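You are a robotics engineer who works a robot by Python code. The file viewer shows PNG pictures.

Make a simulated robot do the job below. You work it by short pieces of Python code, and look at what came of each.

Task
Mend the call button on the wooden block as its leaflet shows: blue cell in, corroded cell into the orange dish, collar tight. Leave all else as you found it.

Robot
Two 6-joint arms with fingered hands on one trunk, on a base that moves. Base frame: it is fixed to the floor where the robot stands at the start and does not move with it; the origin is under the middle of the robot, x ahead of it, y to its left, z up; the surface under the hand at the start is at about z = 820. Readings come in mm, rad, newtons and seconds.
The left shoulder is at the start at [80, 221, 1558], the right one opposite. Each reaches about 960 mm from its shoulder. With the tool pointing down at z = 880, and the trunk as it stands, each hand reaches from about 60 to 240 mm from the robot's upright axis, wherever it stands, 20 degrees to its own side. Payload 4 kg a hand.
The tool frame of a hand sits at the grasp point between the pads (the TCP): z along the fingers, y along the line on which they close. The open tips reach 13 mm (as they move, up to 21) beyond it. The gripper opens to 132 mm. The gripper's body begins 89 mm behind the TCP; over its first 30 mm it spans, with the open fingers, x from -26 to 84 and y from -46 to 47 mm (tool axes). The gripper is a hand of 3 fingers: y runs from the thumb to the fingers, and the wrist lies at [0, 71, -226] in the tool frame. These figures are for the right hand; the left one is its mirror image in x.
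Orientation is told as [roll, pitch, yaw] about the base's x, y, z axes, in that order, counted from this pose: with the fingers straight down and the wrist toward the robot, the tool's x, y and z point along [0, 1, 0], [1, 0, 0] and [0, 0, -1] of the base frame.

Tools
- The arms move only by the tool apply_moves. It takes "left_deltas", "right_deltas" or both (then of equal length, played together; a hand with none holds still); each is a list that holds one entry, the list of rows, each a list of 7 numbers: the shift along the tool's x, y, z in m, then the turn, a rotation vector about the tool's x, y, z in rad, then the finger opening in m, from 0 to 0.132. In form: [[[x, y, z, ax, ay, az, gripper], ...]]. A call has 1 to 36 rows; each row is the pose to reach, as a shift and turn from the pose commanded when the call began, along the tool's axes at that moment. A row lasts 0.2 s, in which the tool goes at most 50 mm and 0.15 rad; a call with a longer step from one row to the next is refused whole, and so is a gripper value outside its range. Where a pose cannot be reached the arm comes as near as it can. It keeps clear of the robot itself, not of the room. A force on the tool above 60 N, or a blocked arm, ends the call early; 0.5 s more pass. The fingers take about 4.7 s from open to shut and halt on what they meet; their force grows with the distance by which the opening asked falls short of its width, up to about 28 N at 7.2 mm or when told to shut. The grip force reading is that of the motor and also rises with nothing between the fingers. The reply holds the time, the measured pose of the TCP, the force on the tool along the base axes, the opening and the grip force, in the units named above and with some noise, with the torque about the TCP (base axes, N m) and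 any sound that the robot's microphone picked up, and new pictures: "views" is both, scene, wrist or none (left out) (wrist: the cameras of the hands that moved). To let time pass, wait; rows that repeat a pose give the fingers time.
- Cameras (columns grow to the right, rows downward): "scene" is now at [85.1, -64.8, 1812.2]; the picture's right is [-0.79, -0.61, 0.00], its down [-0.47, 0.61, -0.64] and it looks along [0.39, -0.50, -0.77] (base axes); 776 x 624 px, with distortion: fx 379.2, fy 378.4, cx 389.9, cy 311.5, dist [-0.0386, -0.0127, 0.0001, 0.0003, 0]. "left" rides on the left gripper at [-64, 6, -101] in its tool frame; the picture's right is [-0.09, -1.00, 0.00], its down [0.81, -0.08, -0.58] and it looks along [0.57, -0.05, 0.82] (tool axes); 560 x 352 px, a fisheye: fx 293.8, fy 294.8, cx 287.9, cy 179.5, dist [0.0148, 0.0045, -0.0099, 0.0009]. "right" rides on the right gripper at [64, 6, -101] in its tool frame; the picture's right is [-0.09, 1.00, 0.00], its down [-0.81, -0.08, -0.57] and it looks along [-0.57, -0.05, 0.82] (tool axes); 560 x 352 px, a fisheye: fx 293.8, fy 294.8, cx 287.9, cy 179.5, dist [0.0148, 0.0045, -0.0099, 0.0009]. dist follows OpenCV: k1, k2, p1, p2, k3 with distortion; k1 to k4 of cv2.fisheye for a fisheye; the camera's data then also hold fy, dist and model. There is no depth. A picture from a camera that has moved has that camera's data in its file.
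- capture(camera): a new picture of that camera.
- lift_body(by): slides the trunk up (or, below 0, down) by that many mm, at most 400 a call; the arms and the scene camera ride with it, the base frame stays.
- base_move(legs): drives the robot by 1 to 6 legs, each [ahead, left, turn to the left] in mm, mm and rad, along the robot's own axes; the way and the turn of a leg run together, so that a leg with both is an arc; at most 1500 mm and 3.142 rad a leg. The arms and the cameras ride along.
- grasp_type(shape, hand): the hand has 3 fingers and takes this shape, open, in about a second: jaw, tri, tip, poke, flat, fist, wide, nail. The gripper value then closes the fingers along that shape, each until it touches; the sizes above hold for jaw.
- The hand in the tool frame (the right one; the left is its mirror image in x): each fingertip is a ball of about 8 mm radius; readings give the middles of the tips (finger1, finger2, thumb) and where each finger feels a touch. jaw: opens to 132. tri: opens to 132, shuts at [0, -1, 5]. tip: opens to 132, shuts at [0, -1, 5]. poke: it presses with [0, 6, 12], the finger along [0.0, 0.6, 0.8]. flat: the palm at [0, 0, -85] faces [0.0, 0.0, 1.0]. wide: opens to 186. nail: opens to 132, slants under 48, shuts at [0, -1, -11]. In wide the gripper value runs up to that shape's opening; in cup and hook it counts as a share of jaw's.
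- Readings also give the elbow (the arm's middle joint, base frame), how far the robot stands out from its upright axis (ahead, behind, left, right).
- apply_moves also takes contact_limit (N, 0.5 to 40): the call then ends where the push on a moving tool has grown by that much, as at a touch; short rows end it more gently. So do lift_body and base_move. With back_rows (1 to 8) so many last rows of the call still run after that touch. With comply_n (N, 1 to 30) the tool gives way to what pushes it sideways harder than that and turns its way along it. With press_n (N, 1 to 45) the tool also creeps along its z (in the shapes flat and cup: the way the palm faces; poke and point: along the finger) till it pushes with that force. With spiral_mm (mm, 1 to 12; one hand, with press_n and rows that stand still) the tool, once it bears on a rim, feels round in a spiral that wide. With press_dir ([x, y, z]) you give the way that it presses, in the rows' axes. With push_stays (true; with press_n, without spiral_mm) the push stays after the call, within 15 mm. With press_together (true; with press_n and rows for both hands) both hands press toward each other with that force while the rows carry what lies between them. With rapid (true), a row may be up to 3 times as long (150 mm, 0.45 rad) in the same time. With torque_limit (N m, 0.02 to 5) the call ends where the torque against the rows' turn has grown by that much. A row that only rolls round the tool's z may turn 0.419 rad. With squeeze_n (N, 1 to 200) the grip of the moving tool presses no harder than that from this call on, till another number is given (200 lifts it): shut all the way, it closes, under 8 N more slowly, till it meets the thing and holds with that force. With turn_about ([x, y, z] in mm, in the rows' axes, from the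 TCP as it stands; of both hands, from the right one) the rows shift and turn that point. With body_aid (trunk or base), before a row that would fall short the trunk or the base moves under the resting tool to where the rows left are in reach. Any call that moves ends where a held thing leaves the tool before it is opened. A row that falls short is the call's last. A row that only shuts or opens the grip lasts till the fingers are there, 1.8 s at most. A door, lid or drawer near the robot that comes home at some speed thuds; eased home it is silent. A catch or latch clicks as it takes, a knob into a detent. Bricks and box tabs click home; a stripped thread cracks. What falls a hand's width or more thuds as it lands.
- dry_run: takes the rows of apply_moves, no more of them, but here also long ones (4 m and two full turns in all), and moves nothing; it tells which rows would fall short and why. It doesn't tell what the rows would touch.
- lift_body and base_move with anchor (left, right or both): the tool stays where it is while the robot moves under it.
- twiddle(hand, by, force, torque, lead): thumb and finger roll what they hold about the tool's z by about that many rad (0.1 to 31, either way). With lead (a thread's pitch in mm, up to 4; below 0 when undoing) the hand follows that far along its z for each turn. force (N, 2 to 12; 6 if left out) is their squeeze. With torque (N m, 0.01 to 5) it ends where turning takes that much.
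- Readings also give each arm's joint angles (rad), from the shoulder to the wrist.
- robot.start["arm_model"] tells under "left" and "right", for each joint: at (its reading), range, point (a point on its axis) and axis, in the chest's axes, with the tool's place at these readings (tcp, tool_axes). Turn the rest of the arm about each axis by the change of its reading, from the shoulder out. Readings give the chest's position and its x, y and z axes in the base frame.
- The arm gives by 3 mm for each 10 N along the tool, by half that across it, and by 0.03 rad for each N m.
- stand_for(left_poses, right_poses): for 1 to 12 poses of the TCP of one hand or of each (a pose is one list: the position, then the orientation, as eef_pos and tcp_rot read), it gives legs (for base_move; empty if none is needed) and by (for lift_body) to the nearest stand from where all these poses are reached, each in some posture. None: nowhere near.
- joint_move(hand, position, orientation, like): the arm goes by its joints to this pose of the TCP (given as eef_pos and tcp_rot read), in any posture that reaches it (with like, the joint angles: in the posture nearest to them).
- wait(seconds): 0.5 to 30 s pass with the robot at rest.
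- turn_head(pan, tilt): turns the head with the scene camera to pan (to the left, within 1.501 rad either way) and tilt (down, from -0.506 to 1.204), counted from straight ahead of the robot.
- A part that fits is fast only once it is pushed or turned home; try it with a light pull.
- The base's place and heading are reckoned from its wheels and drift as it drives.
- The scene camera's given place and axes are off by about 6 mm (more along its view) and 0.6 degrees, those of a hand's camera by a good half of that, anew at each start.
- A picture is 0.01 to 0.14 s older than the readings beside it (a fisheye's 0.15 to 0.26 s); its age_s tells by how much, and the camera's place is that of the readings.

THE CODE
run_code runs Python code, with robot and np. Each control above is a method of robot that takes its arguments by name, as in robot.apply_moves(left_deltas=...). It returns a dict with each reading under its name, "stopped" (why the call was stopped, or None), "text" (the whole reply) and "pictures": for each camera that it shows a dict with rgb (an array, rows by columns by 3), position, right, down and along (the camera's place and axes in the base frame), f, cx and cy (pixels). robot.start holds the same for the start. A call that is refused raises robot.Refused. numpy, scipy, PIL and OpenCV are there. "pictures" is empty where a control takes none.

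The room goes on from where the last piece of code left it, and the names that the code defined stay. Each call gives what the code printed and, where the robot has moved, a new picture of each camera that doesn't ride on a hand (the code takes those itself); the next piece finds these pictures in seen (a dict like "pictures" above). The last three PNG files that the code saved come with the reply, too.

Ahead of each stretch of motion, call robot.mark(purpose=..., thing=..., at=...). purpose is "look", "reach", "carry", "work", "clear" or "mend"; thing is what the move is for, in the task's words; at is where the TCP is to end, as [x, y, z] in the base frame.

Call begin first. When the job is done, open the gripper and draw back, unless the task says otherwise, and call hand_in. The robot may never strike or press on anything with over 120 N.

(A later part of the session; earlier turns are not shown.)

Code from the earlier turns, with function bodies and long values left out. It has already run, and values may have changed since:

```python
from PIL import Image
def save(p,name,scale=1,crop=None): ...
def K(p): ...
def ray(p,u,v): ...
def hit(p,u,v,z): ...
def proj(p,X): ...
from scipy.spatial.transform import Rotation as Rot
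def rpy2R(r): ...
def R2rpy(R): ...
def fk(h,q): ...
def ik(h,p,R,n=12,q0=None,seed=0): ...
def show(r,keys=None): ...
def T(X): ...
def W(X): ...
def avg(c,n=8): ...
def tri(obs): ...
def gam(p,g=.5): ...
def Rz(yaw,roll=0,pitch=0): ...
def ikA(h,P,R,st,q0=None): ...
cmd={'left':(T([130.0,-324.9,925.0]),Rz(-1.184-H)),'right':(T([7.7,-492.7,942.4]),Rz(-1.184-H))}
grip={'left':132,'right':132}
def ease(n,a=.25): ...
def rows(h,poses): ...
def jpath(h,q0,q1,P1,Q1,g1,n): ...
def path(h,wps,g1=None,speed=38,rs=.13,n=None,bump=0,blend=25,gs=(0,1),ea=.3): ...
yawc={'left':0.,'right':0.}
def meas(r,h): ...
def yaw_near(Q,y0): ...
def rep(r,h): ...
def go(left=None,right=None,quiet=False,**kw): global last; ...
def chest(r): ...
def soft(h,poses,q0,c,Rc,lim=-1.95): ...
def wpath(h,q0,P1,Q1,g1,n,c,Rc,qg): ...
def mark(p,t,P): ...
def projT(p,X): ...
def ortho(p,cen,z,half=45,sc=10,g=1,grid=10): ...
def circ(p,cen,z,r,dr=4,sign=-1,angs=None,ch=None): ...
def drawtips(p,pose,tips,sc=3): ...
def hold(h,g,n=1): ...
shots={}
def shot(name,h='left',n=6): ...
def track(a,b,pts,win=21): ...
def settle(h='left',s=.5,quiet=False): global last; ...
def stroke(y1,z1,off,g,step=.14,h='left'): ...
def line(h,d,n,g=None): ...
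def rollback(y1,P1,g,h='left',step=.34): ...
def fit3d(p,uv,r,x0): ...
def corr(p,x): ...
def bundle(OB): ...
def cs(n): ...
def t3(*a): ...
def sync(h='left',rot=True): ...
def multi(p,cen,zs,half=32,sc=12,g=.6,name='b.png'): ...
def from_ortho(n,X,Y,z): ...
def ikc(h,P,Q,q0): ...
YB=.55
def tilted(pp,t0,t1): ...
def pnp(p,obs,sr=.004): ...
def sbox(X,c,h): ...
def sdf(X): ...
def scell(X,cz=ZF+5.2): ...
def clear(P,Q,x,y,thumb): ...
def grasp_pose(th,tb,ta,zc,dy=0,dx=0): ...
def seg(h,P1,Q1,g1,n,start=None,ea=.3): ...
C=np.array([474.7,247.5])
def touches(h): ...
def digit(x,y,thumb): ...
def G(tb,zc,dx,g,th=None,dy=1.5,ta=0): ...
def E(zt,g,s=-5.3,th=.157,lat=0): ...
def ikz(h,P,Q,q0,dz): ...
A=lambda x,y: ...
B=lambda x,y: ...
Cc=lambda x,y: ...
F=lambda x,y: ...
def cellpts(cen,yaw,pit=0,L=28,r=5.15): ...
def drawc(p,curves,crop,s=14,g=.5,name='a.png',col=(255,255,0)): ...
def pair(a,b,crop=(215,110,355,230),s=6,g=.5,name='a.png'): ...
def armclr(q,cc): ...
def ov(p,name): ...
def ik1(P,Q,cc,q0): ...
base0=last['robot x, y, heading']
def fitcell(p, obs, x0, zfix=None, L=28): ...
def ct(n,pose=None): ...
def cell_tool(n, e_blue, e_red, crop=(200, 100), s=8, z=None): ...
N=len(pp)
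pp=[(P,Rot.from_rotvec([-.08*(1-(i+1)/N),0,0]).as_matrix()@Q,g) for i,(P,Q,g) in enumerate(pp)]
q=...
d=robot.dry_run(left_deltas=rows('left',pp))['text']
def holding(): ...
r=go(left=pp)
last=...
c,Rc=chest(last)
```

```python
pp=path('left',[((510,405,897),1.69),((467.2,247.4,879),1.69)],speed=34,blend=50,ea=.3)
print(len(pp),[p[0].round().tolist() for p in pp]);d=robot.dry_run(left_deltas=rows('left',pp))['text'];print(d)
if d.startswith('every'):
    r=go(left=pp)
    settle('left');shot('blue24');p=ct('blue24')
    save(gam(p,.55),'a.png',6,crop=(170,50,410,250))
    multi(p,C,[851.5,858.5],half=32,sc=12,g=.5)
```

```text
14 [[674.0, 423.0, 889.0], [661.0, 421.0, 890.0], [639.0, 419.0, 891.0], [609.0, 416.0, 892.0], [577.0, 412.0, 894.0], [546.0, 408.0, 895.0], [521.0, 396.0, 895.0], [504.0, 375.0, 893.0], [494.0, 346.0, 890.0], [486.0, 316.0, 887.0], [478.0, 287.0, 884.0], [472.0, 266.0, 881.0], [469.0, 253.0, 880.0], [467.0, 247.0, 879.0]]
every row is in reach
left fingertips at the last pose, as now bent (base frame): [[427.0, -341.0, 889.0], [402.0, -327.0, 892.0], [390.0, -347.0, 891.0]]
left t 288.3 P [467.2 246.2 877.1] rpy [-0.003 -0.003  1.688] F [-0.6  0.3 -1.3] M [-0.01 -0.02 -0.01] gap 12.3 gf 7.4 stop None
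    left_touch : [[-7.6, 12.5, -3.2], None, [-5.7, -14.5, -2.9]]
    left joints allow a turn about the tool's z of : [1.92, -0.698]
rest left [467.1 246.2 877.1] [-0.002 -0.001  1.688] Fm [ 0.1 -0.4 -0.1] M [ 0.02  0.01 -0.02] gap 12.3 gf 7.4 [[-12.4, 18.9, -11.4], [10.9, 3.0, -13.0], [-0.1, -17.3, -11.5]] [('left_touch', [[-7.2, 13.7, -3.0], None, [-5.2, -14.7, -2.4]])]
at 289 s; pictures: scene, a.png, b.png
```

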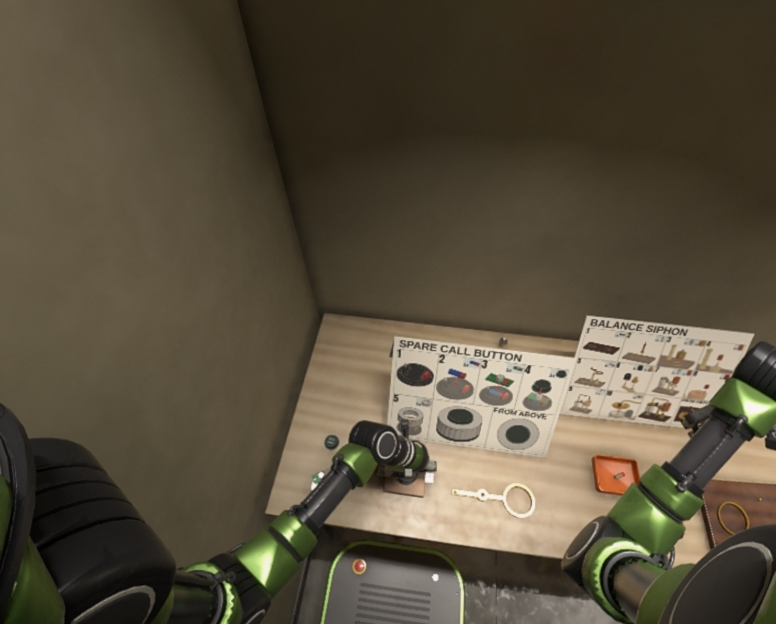

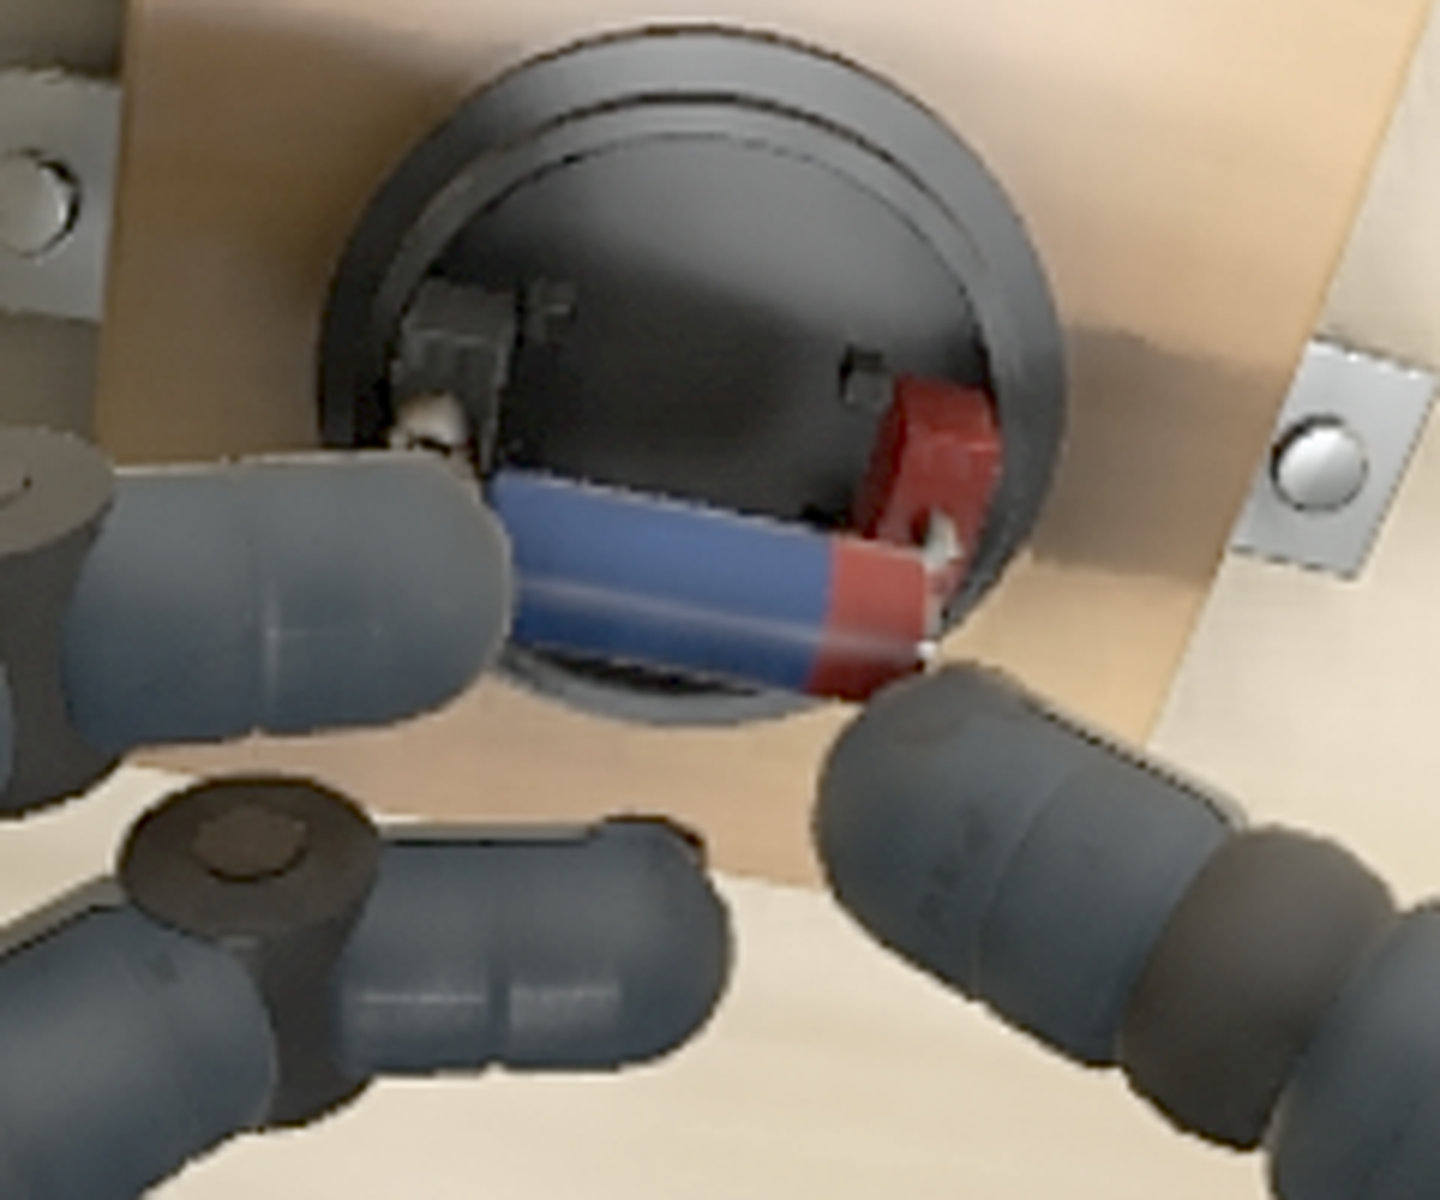

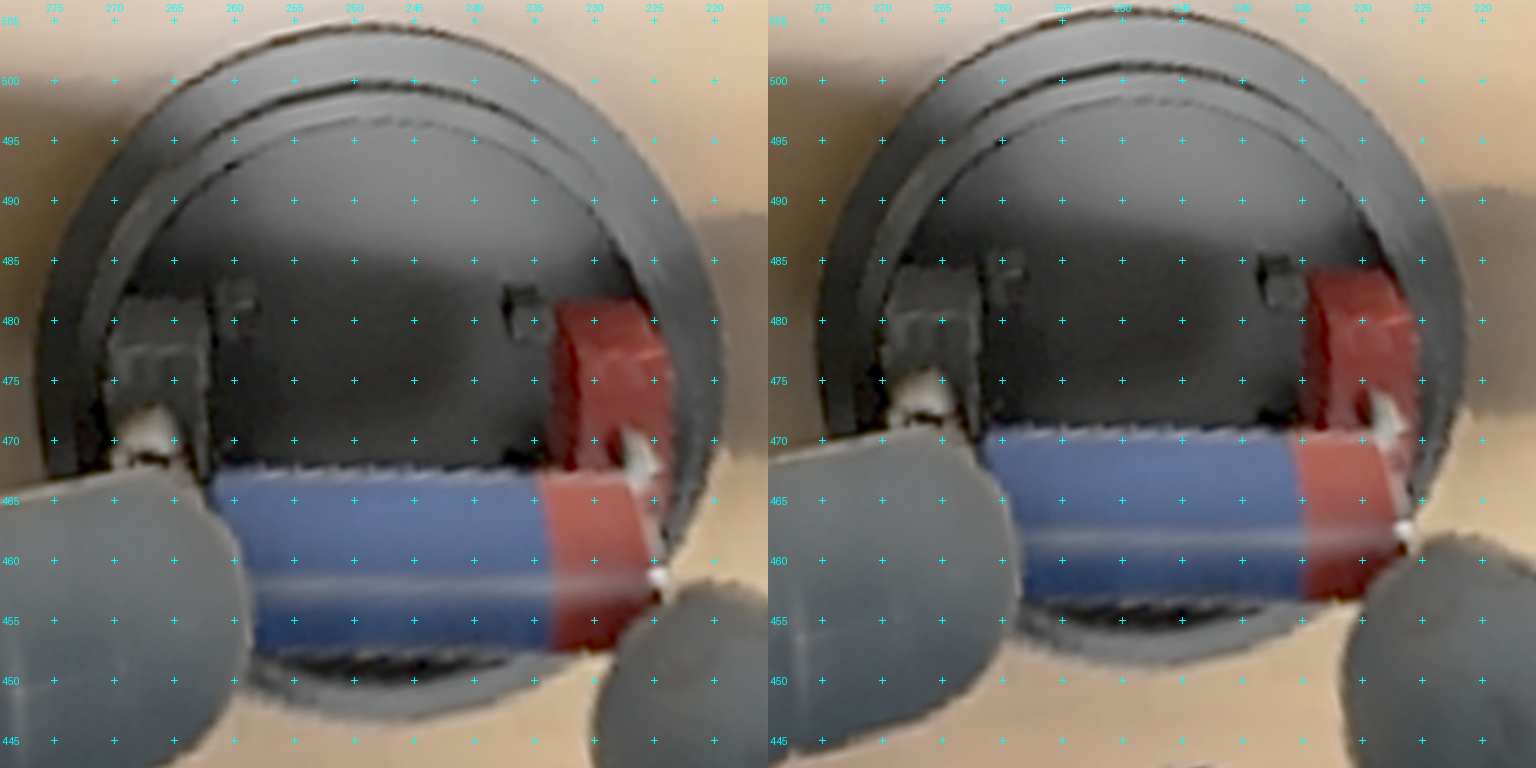

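```python
multi(p,(474,247.5),[878.4,858.5],half=22,sc=18,g=.5)
print(circ(p,(474,247.3),851,25.4,dr=1.5,sign=0,angs=np.linspace(-1.5,1.5,40))[:3],circ(p,(474,247.3),843,30,dr=2.5,sign=1,angs=np.linspace(-1.8,1.8,40))[:3])
```

```text
(array([474.51, 247.85]), np.float64(25.4), 0.09) (array([472.27, 247.35]), np.float64(30.73), 0.22)
at 289 s; pictures: b.png
```

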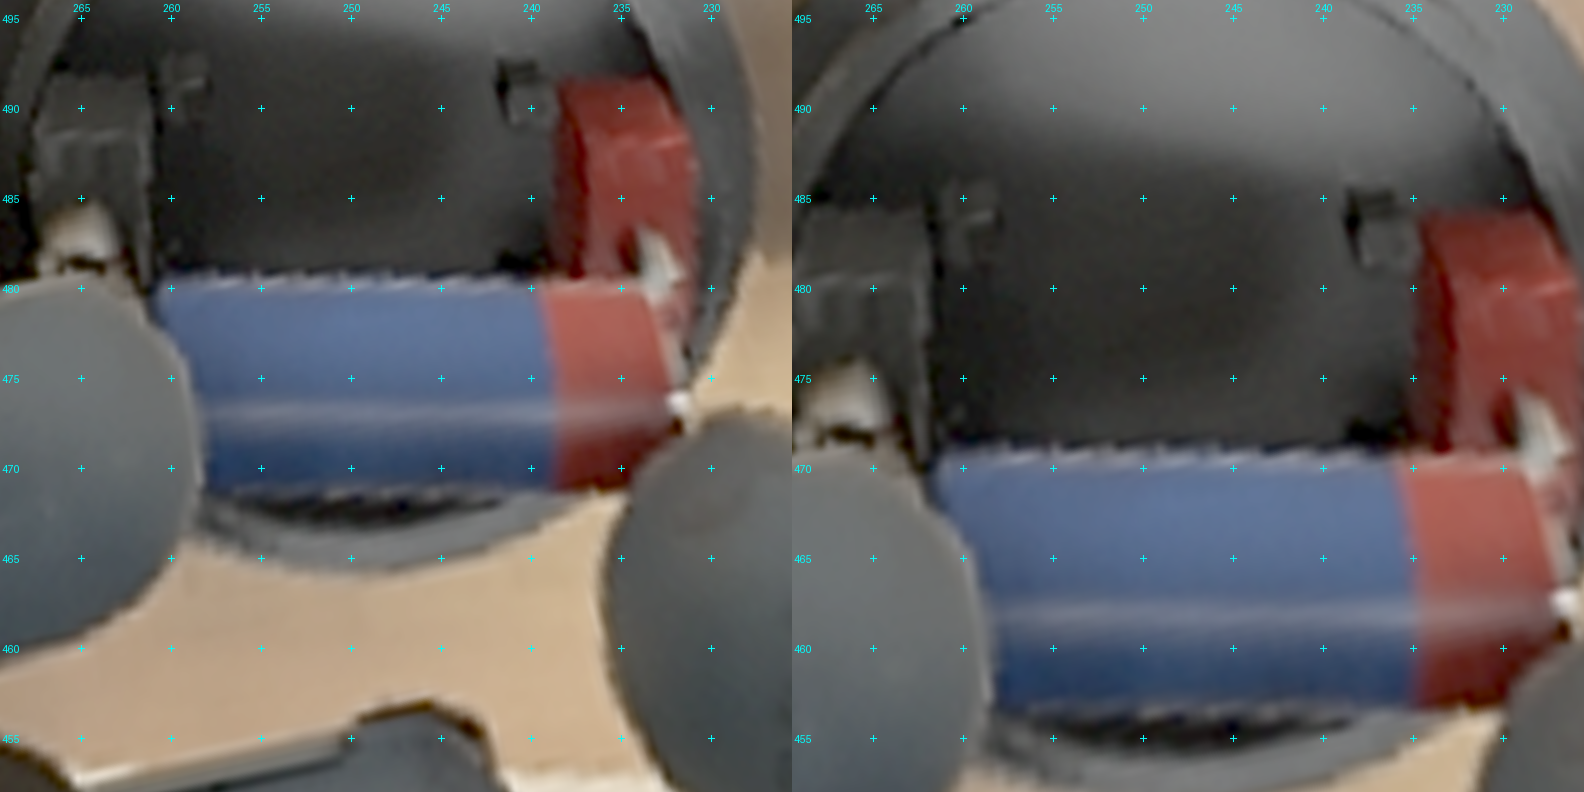

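```python
P0,Q0=cmd['left']
r=go(left=seg('left',P0+[-.5,.5,-13.5],Rz(1.69),0,5),contact_limit=2.5)
settle('left');shot('blue25');p=ct('blue25');zc=p['pose'][0][2]+1.3
multi(p,(474,247.5),[zc,858.5],half=22,sc=18,g=.5)
print(circ(p,(474,247.3),851,25.4,dr=1.5,sign=0,angs=np.linspace(-1.2,1.2,40))[:3])
```

```text
left t 290.2 P [465.7 246.6 864.8] rpy [-0.002 -0.001  1.688] F [-0.3 -0.7  0.4] M [ 0.01  0.07 -0.02] gap 12.3 gf 7.5 stop None
    left_touch : [[-7.8, 12.8, -3.0], None, [-5.1, -14.7, -3.0]]
    left joints allow a turn about the tool's z of : [5.411, -0.698]
rest left [465.7 246.9 864.7] [-0.002 -0.001  1.688] Fm [-0.2 -0.1 -0.2] M [ 0.02 -0.06 -0.04] gap 12.3 gf 7.4 [[-12.4, 18.9, -11.4], [10.9, 3.0, -13.0], [-0.1, -17.3, -11.5]] [('left_touch', [[-6.9, 12.6, -2.6], None, [-4.2, -14.8, -2.3]])]
(array([474.58, 246.92]), np.float64(25.01), 0.16)
at 291 s; pictures: scene, b.png
```

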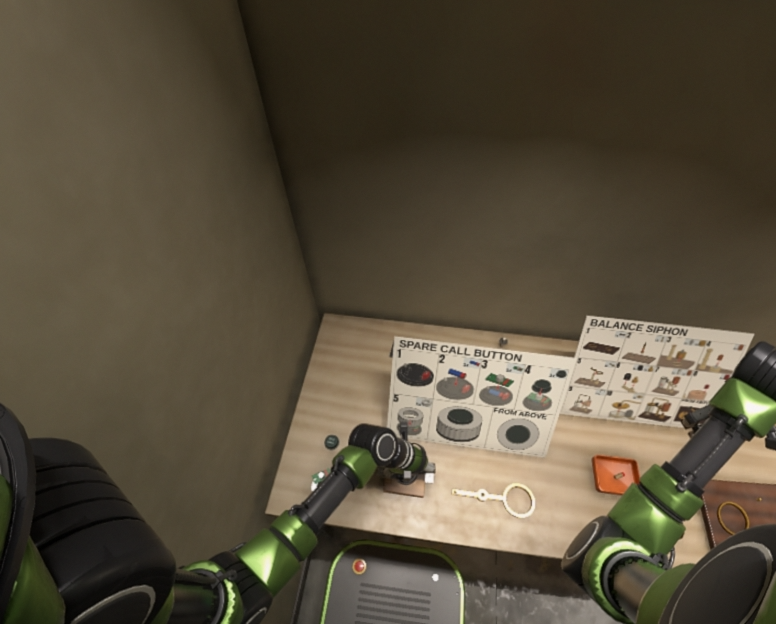

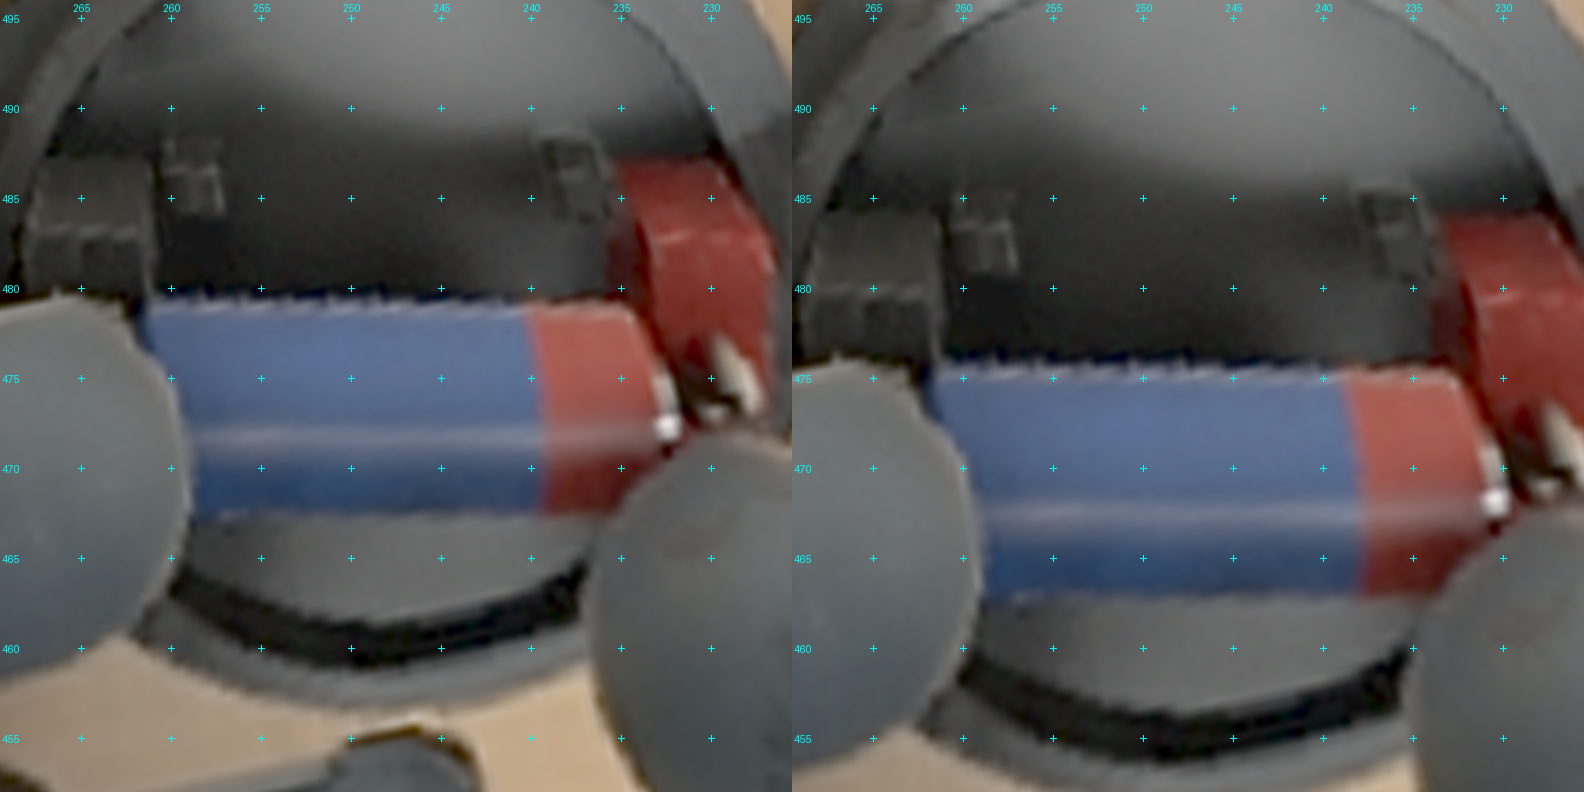

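```python
P0,Q0=cmd['left']
r=go(left=seg('left',P0+[.3,-.9,-1.8],Q0,0,2),contact_limit=2)
settle('left');shot('blue26');p=ct('blue26');zc=p['pose'][0][2]+1.3
multi(p,(474,247.5),[zc,858.5],half=22,sc=18,g=.5)
print(circ(p,(474,247.3),851,25.4,dr=1.5,sign=0,angs=np.linspace(-1.2,1.2,40))[:3])
```

```text
left t 291.4 P [466.7 246.  862.7] rpy [-0.002 -0.001  1.688] F [ 0.1 -0.7  0.5] M [ 0.01 -0.02  0.01] gap 12.3 gf 7.6 stop None
    left_touch : [[-7.1, 12.2, -3.2], None, [-4.7, -15.5, -3.0]]
    left joints allow a turn about the tool's z of : [5.411, -0.698]
rest left [466.4 246.1 862.5] [-0.002 -0.001  1.688] Fm [-0.1 -0.   0.2] M [-0.03  0.01 -0.04] gap 12.3 gf 7.8 [[-12.4, 18.9, -11.4], [10.9, 3.0, -13.0], [-0.1, -17.3, -11.5]] [('left_touch', [[-7.1, 12.9, -2.9], None, [-5.2, -15.4, -3.1]])]
(array([476.78, 247.88]), np.float64(23.65), 0.31)
at 292 s; pictures: scene, b.png
```

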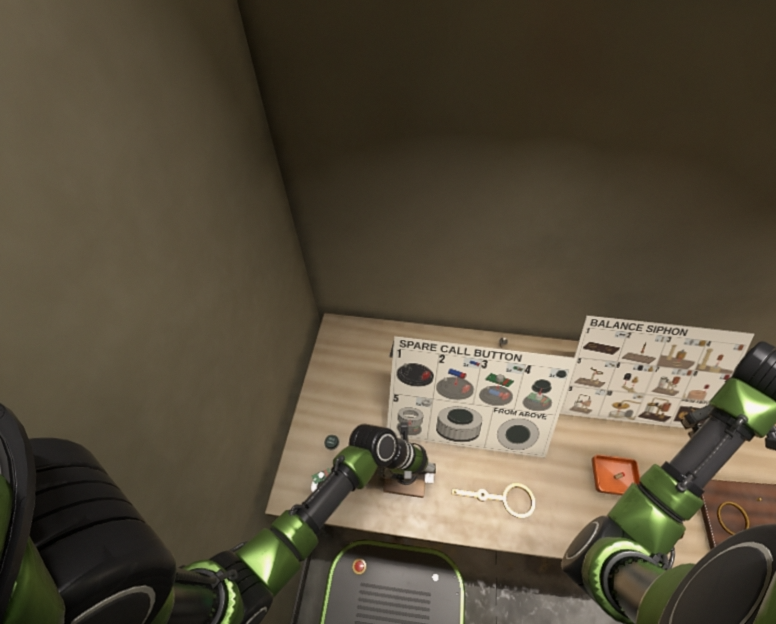

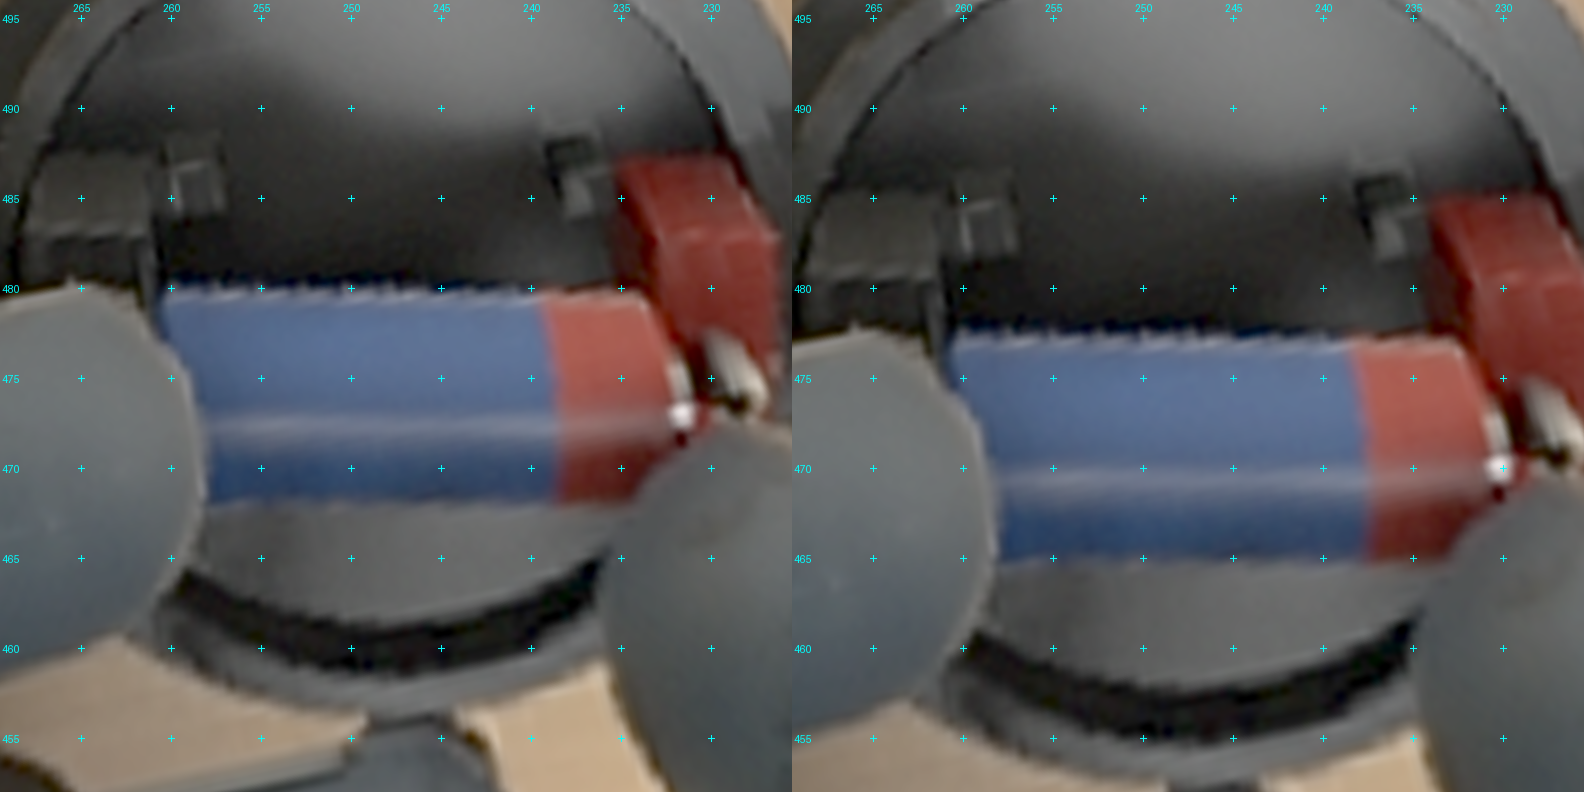

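```python
P0,Q0=cmd['left']
r=go(left=[(P0+[0,-.25,-.8*i],Q0,0) for i in range(1,8)],contact_limit=1.6)
settle('left');touches('left');shot('blue27');p=ct('blue27');zc=p['pose'][0][2]+1.3
multi(p,(474,247.5),[zc,858.5],half=22,sc=18,g=.5)
```

```text
left t 294.0 P [467.3 247.4 859.5] rpy [-0.003 -0.001  1.688] F [-0.   0.8  1.4] M [-0.03 -0.02 -0.03] gap 12.4 gf 7.6 stop stopped in row 7 (left hand): the force on the tool changed by as much as was asked; the commanded pose now lies on the row's line, as far along as the tool got
    left_touch : [[-6.3, 13.9, -3.3], None, [-4.9, -15.0, -2.8]]
    left joints allow a turn about the tool's z of : [5.411, -0.698]
    stopped in row 7 (left hand) : the force on the tool changed by as much as was asked; the commanded pose now lies on the row's line, as far along as the tool got
rest left [467.2 247.3 859.5] [-0.003 -0.001  1.688] Fm [0.2 0.7 1.5] M [-0.    0.02 -0.03] gap 12.4 gf 7.5 [[-12.4, 18.9, -11.4], [10.9, 3.0, -13.0], [-0.1, -17.3, -11.5]] [('left_touch', [[-7.4, 14.5, -3.3], None, [-5.1, -15.0, -2.7]])]
tips [array([  2.6,  20. , 871. ]), array([-18.7,   1.5, 872.5]), array([ -5.4, -17.4, 871. ])]
touch [array([ -1.8,  15.1, 862.8]), None, array([ -0.7, -14.5, 862.2])]
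at 295 s; pictures: scene, b.png
```

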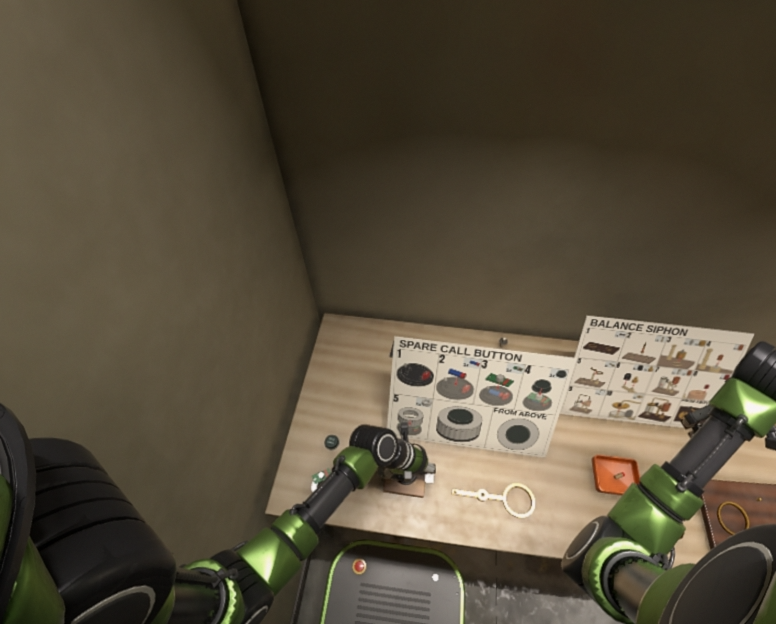

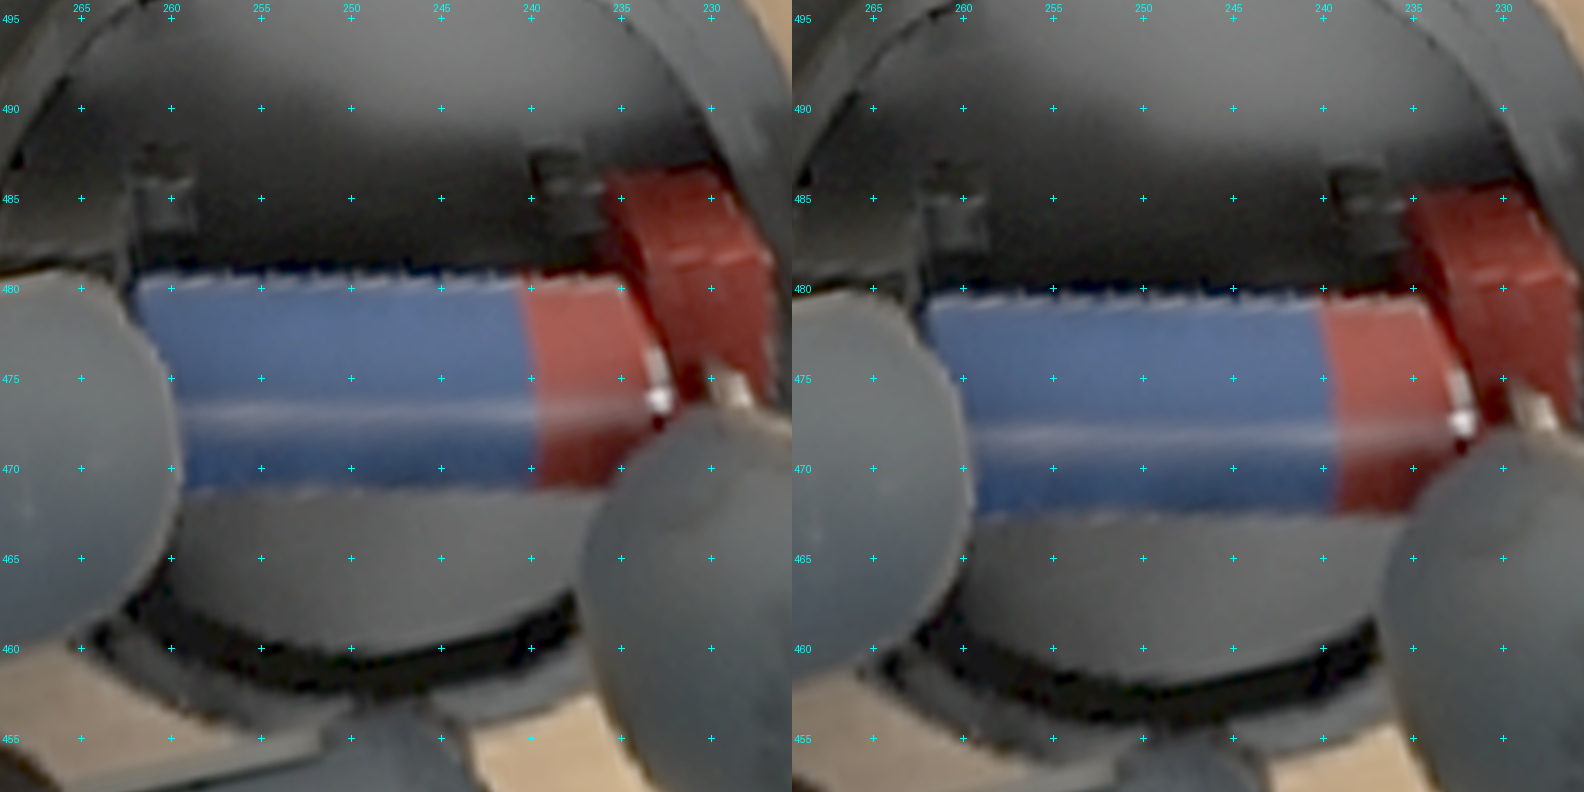

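```python
r=go(left=hold('left',23.5,2))
settle('left');shot('blue28');p=ct('blue28')
multi(p,(474,247.5),[851,858.5],half=22,sc=18,g=.5)
```

```text
left t 296.2 P [467.  248.1 859.7] rpy [-0.003 -0.001  1.688] F [-1.3  3.4  3.9] M [0.05 0.03 0.07] gap 24.5 gf 0.1 stop None
    left_mean force : [1.1, 0.91, 1.66]
    left_touch : [[-9.1, 20.3, -2.0], None, [-3.4, -20.9, -1.3]]
    right_mean force : [0.16, 0.07, 0.13]
    left joints allow a turn about the tool's z of : [5.411, -0.698]
rest left [466.3 247.6 859.8] [-0.001 -0.005  1.69 ] Fm [-1.4  3.2  4.7] M [ 0.06 -0.04  0.03] gap 23.3 gf 0.1 [[-12.3, 24.0, -9.8], [12.6, 14.9, -12.2], [-0.1, -22.1, -11.4]] [('left_touch', [[-8.8, 19.2, -2.2], None, [-3.7, -21.0, -1.3]])]
at 297 s; pictures: scene, b.png
```

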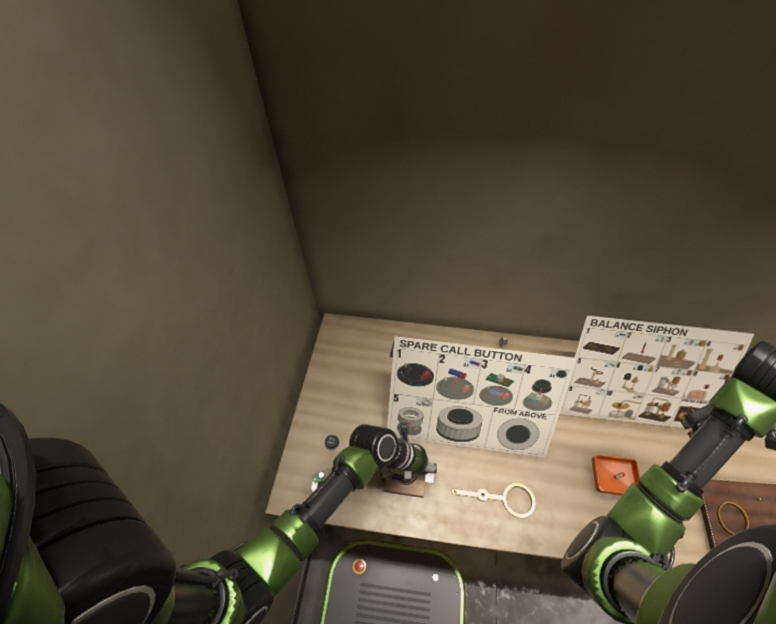

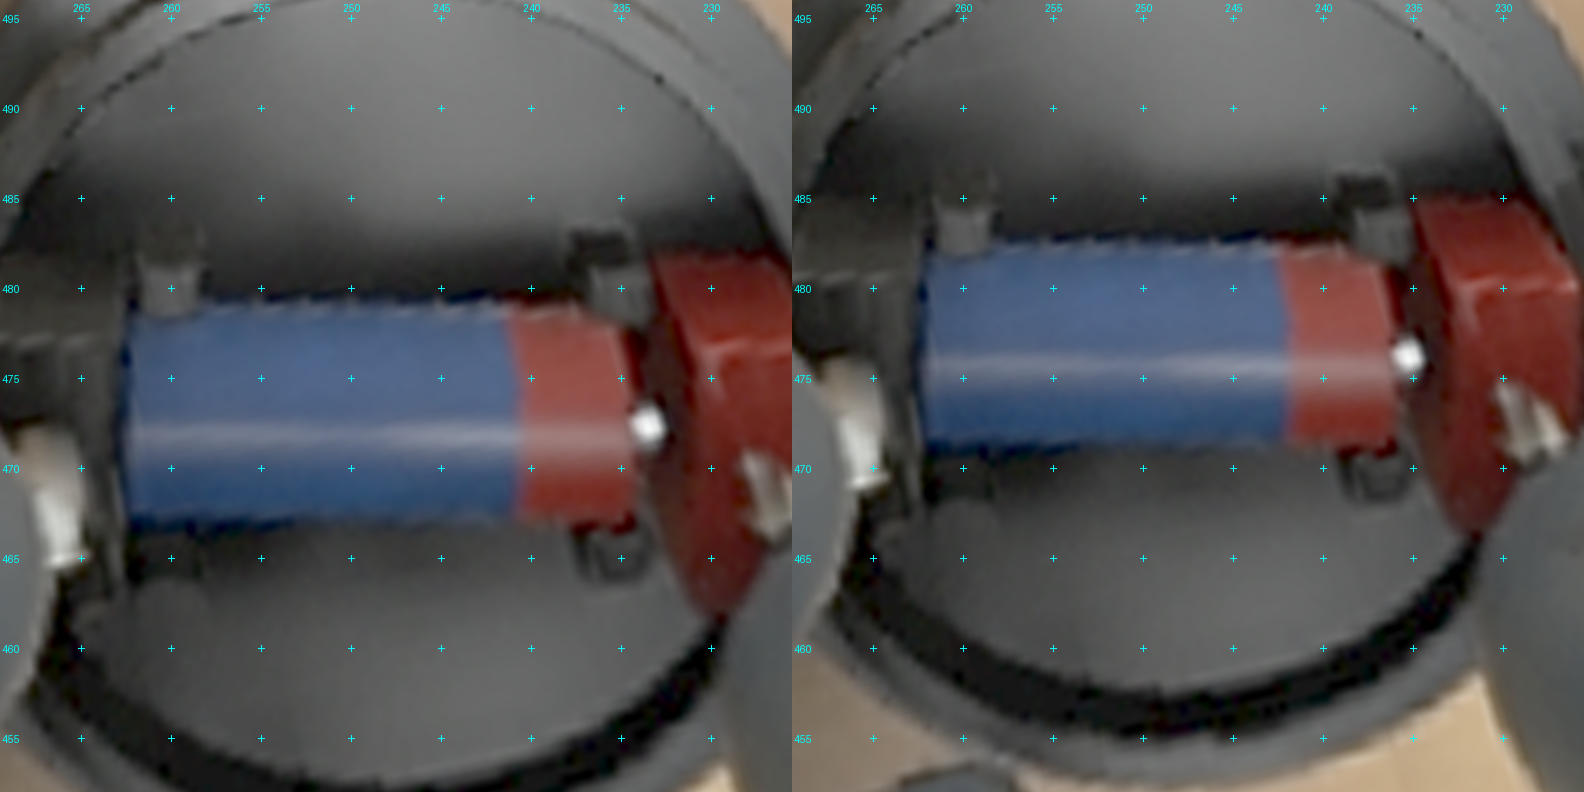

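```python
ims=[]
for n in['board7','board8','board9','board10','board11','board12']:
    s=shots[n];print(n,s['hand'],s['pose'][0].round(1),R2rpy(s['pose'][1]).round(3),s['tips'])
    ims.append(Image.fromarray(gam(s,.6)['rgb']).crop((170,70,410,250)).resize((800,600),Image.LANCZOS))
o=Image.new('RGB',(1600,1800));[o.paste(im,(800*(i%2),600*(i//2))) for i,im in enumerate(ims)];o.save('a.png')
```

```text
board7 left [475.2 247.1 849. ] [-0.004 -0.003 -0.   ] [[-11.5, 21.8, -10.8], [11.1, 21.1, -11.4], [0.8, -22.7, -11.6]]
board8 left [474.4 247.5 848.7] [-0.004 -0.001 -0.   ] [[-11.8, 16.3, -11.1], [12.6, 16.6, -11.8], [0.3, -18.3, -13.5]]
board9 left [473.3 247.  862. ] [-0.004 -0.001 -0.   ] [[-11.8, 16.3, -11.1], [12.6, 16.6, -11.8], [0.3, -18.3, -13.5]]
board10 left [435.9 459.2 846.3] [0.005 0.055 0.55 ] [[-11.8, 16.3, -11.1], [12.6, 16.6, -11.8], [0.3, -18.3, -13.5]]
board11 left [436.2 455.  834.4] [0.005 0.055 0.55 ] [[-12.4, 17.1, -11.9], [12.6, 16.6, -11.8], [0.4, -19.0, -12.7]]
board12 left [435.6 455.1 857.6] [0.006 0.052 0.552] [[-12.4, 21.9, -8.8], [12.3, 21.8, -10.5], [-0.5, -22.6, -12.4]]
at 297 s; pictures: a.png
```

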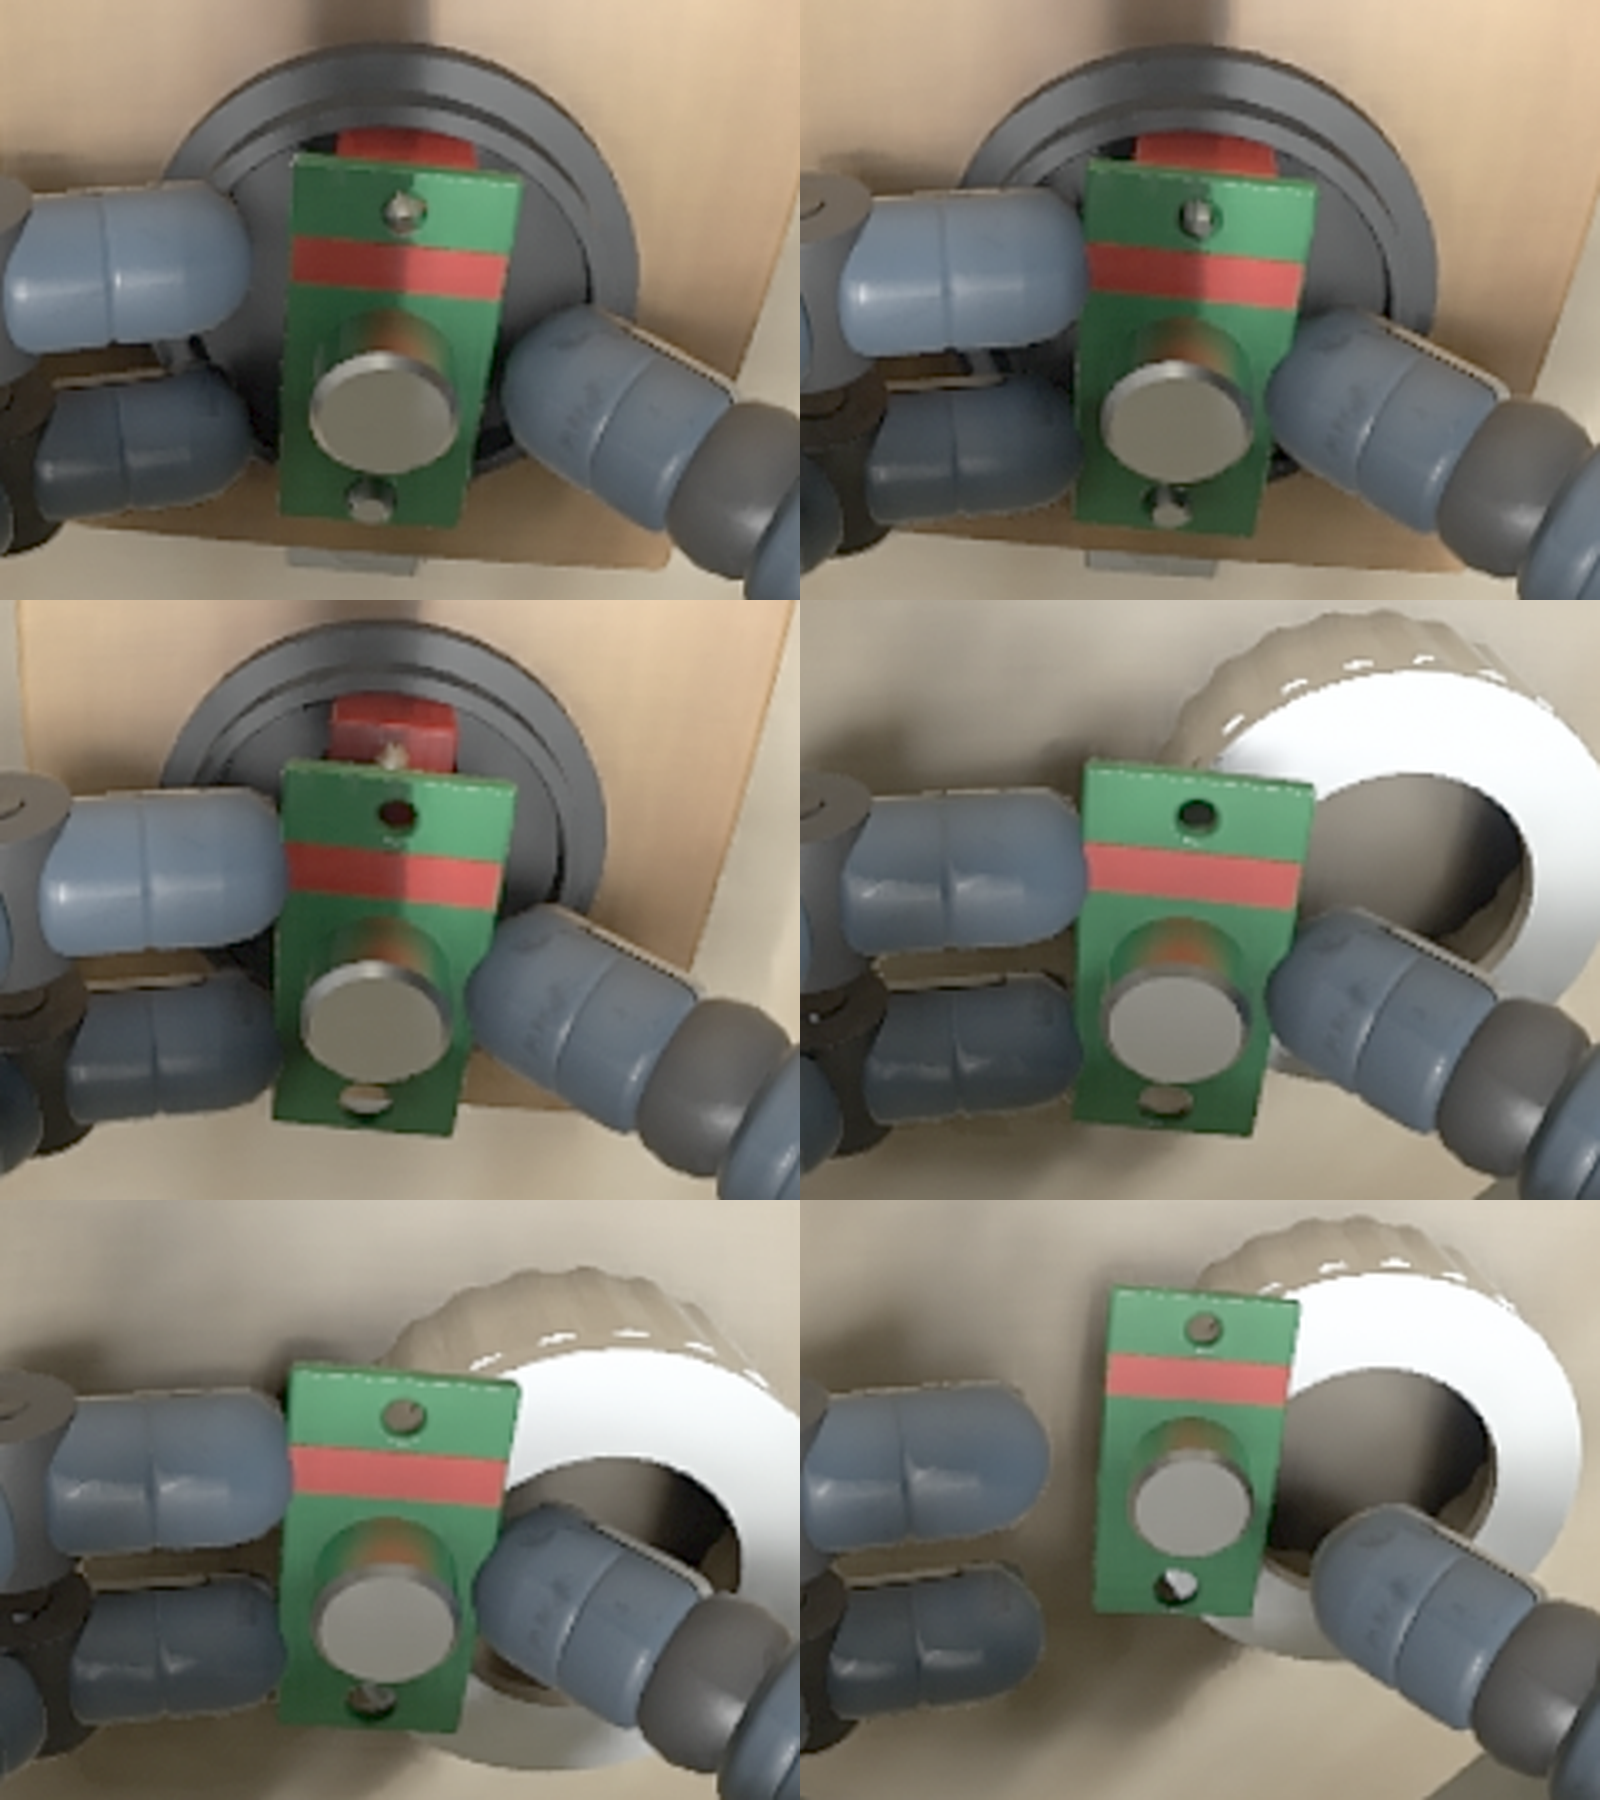

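```python
mark('reach','green board',(436,455,834.4))
P0=cmd['left'][0]
up=[(P0+[0,0,z],cmd['left'][1],23.5) for z in(2.5,7)]
sv=(cmd['left'],yawc['left'],grip['left']);cmd['left']=up[-1][:2]
pp=path('left',[(P0+[-1,8,16],1.66),((440,425,874),.72),((435.6,455.3,864),YB),((435.6,455.3,850),YB)],g1=28,speed=32,rs=.13,blend=10,ea=.22)
cmd['left']=sv[0]
N=len(pp);pp=up+[(P,Q@Rot.from_rotvec([.055*(i+1)/N,0,0]).as_matrix(),g) for i,(P,Q,g) in enumerate(pp)]
print(R2rpy(pp[-1][1]).round(3),[p[0].round().tolist() for p in pp]);d=robot.dry_run(left_deltas=rows('left',pp))['text'];print(d)
if d.startswith('every') and R2rpy(pp[-1][1])[1]>0:
    r=go(left=pp,squeeze_n=6)
    settle('left');shot('board13');pair('board12','board13',crop=(170,70,410,250),s=4,g=.6)
    ims=[ortho(ct(n),(434,454),848,32,12,.6,5) for n in('board12','board13')];o=Image.new('RGB',(1536,768));o.paste(ims[0],(0,0));o.paste(ims[1],(768,0));o.save('b.png')
```

```text
[0.    0.055 0.55 ] [[467.0, 247.0, 862.0], [467.0, 247.0, 866.0], [467.0, 253.0, 872.0], [464.0, 267.0, 875.0], [461.0, 289.0, 875.0], [458.0, 311.0, 875.0], [454.0, 334.0, 875.0], [451.0, 356.0, 875.0], [447.0, 379.0, 874.0], [444.0, 401.0, 874.0], [440.0, 424.0, 874.0], [437.0, 445.0, 867.0], [436.0, 455.0, 857.0], [436.0, 455.0, 850.0]]
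every row is in reach
left fingertips at the last pose, as now bent (base frame): [[598.0, -256.0, 858.0], [605.0, -231.0, 860.0], [568.0, -219.0, 862.0]]
left t 300.0 P [434.7 454.2 851.4] rpy [-0.003  0.057  0.551] F [ 0.6 -0.1  0.2] M [ 0.    0.01 -0.02] gap 27.0 gf 0.0 stop None
    left joints allow a turn about the tool's z of : [0.175, -2.443]
rest left [434.5 454.1 851.3] [-0.003  0.057  0.551] Fm [-0.1  0.  -0.2] M [-0.01  0.02  0.02] gap 27.0 gf 0.0 [[-11.9, 21.5, -10.6], [11.8, 21.7, -11.7], [0.3, -21.6, -11.7]] []
at 301 s; pictures: scene, a.png, b.png
```

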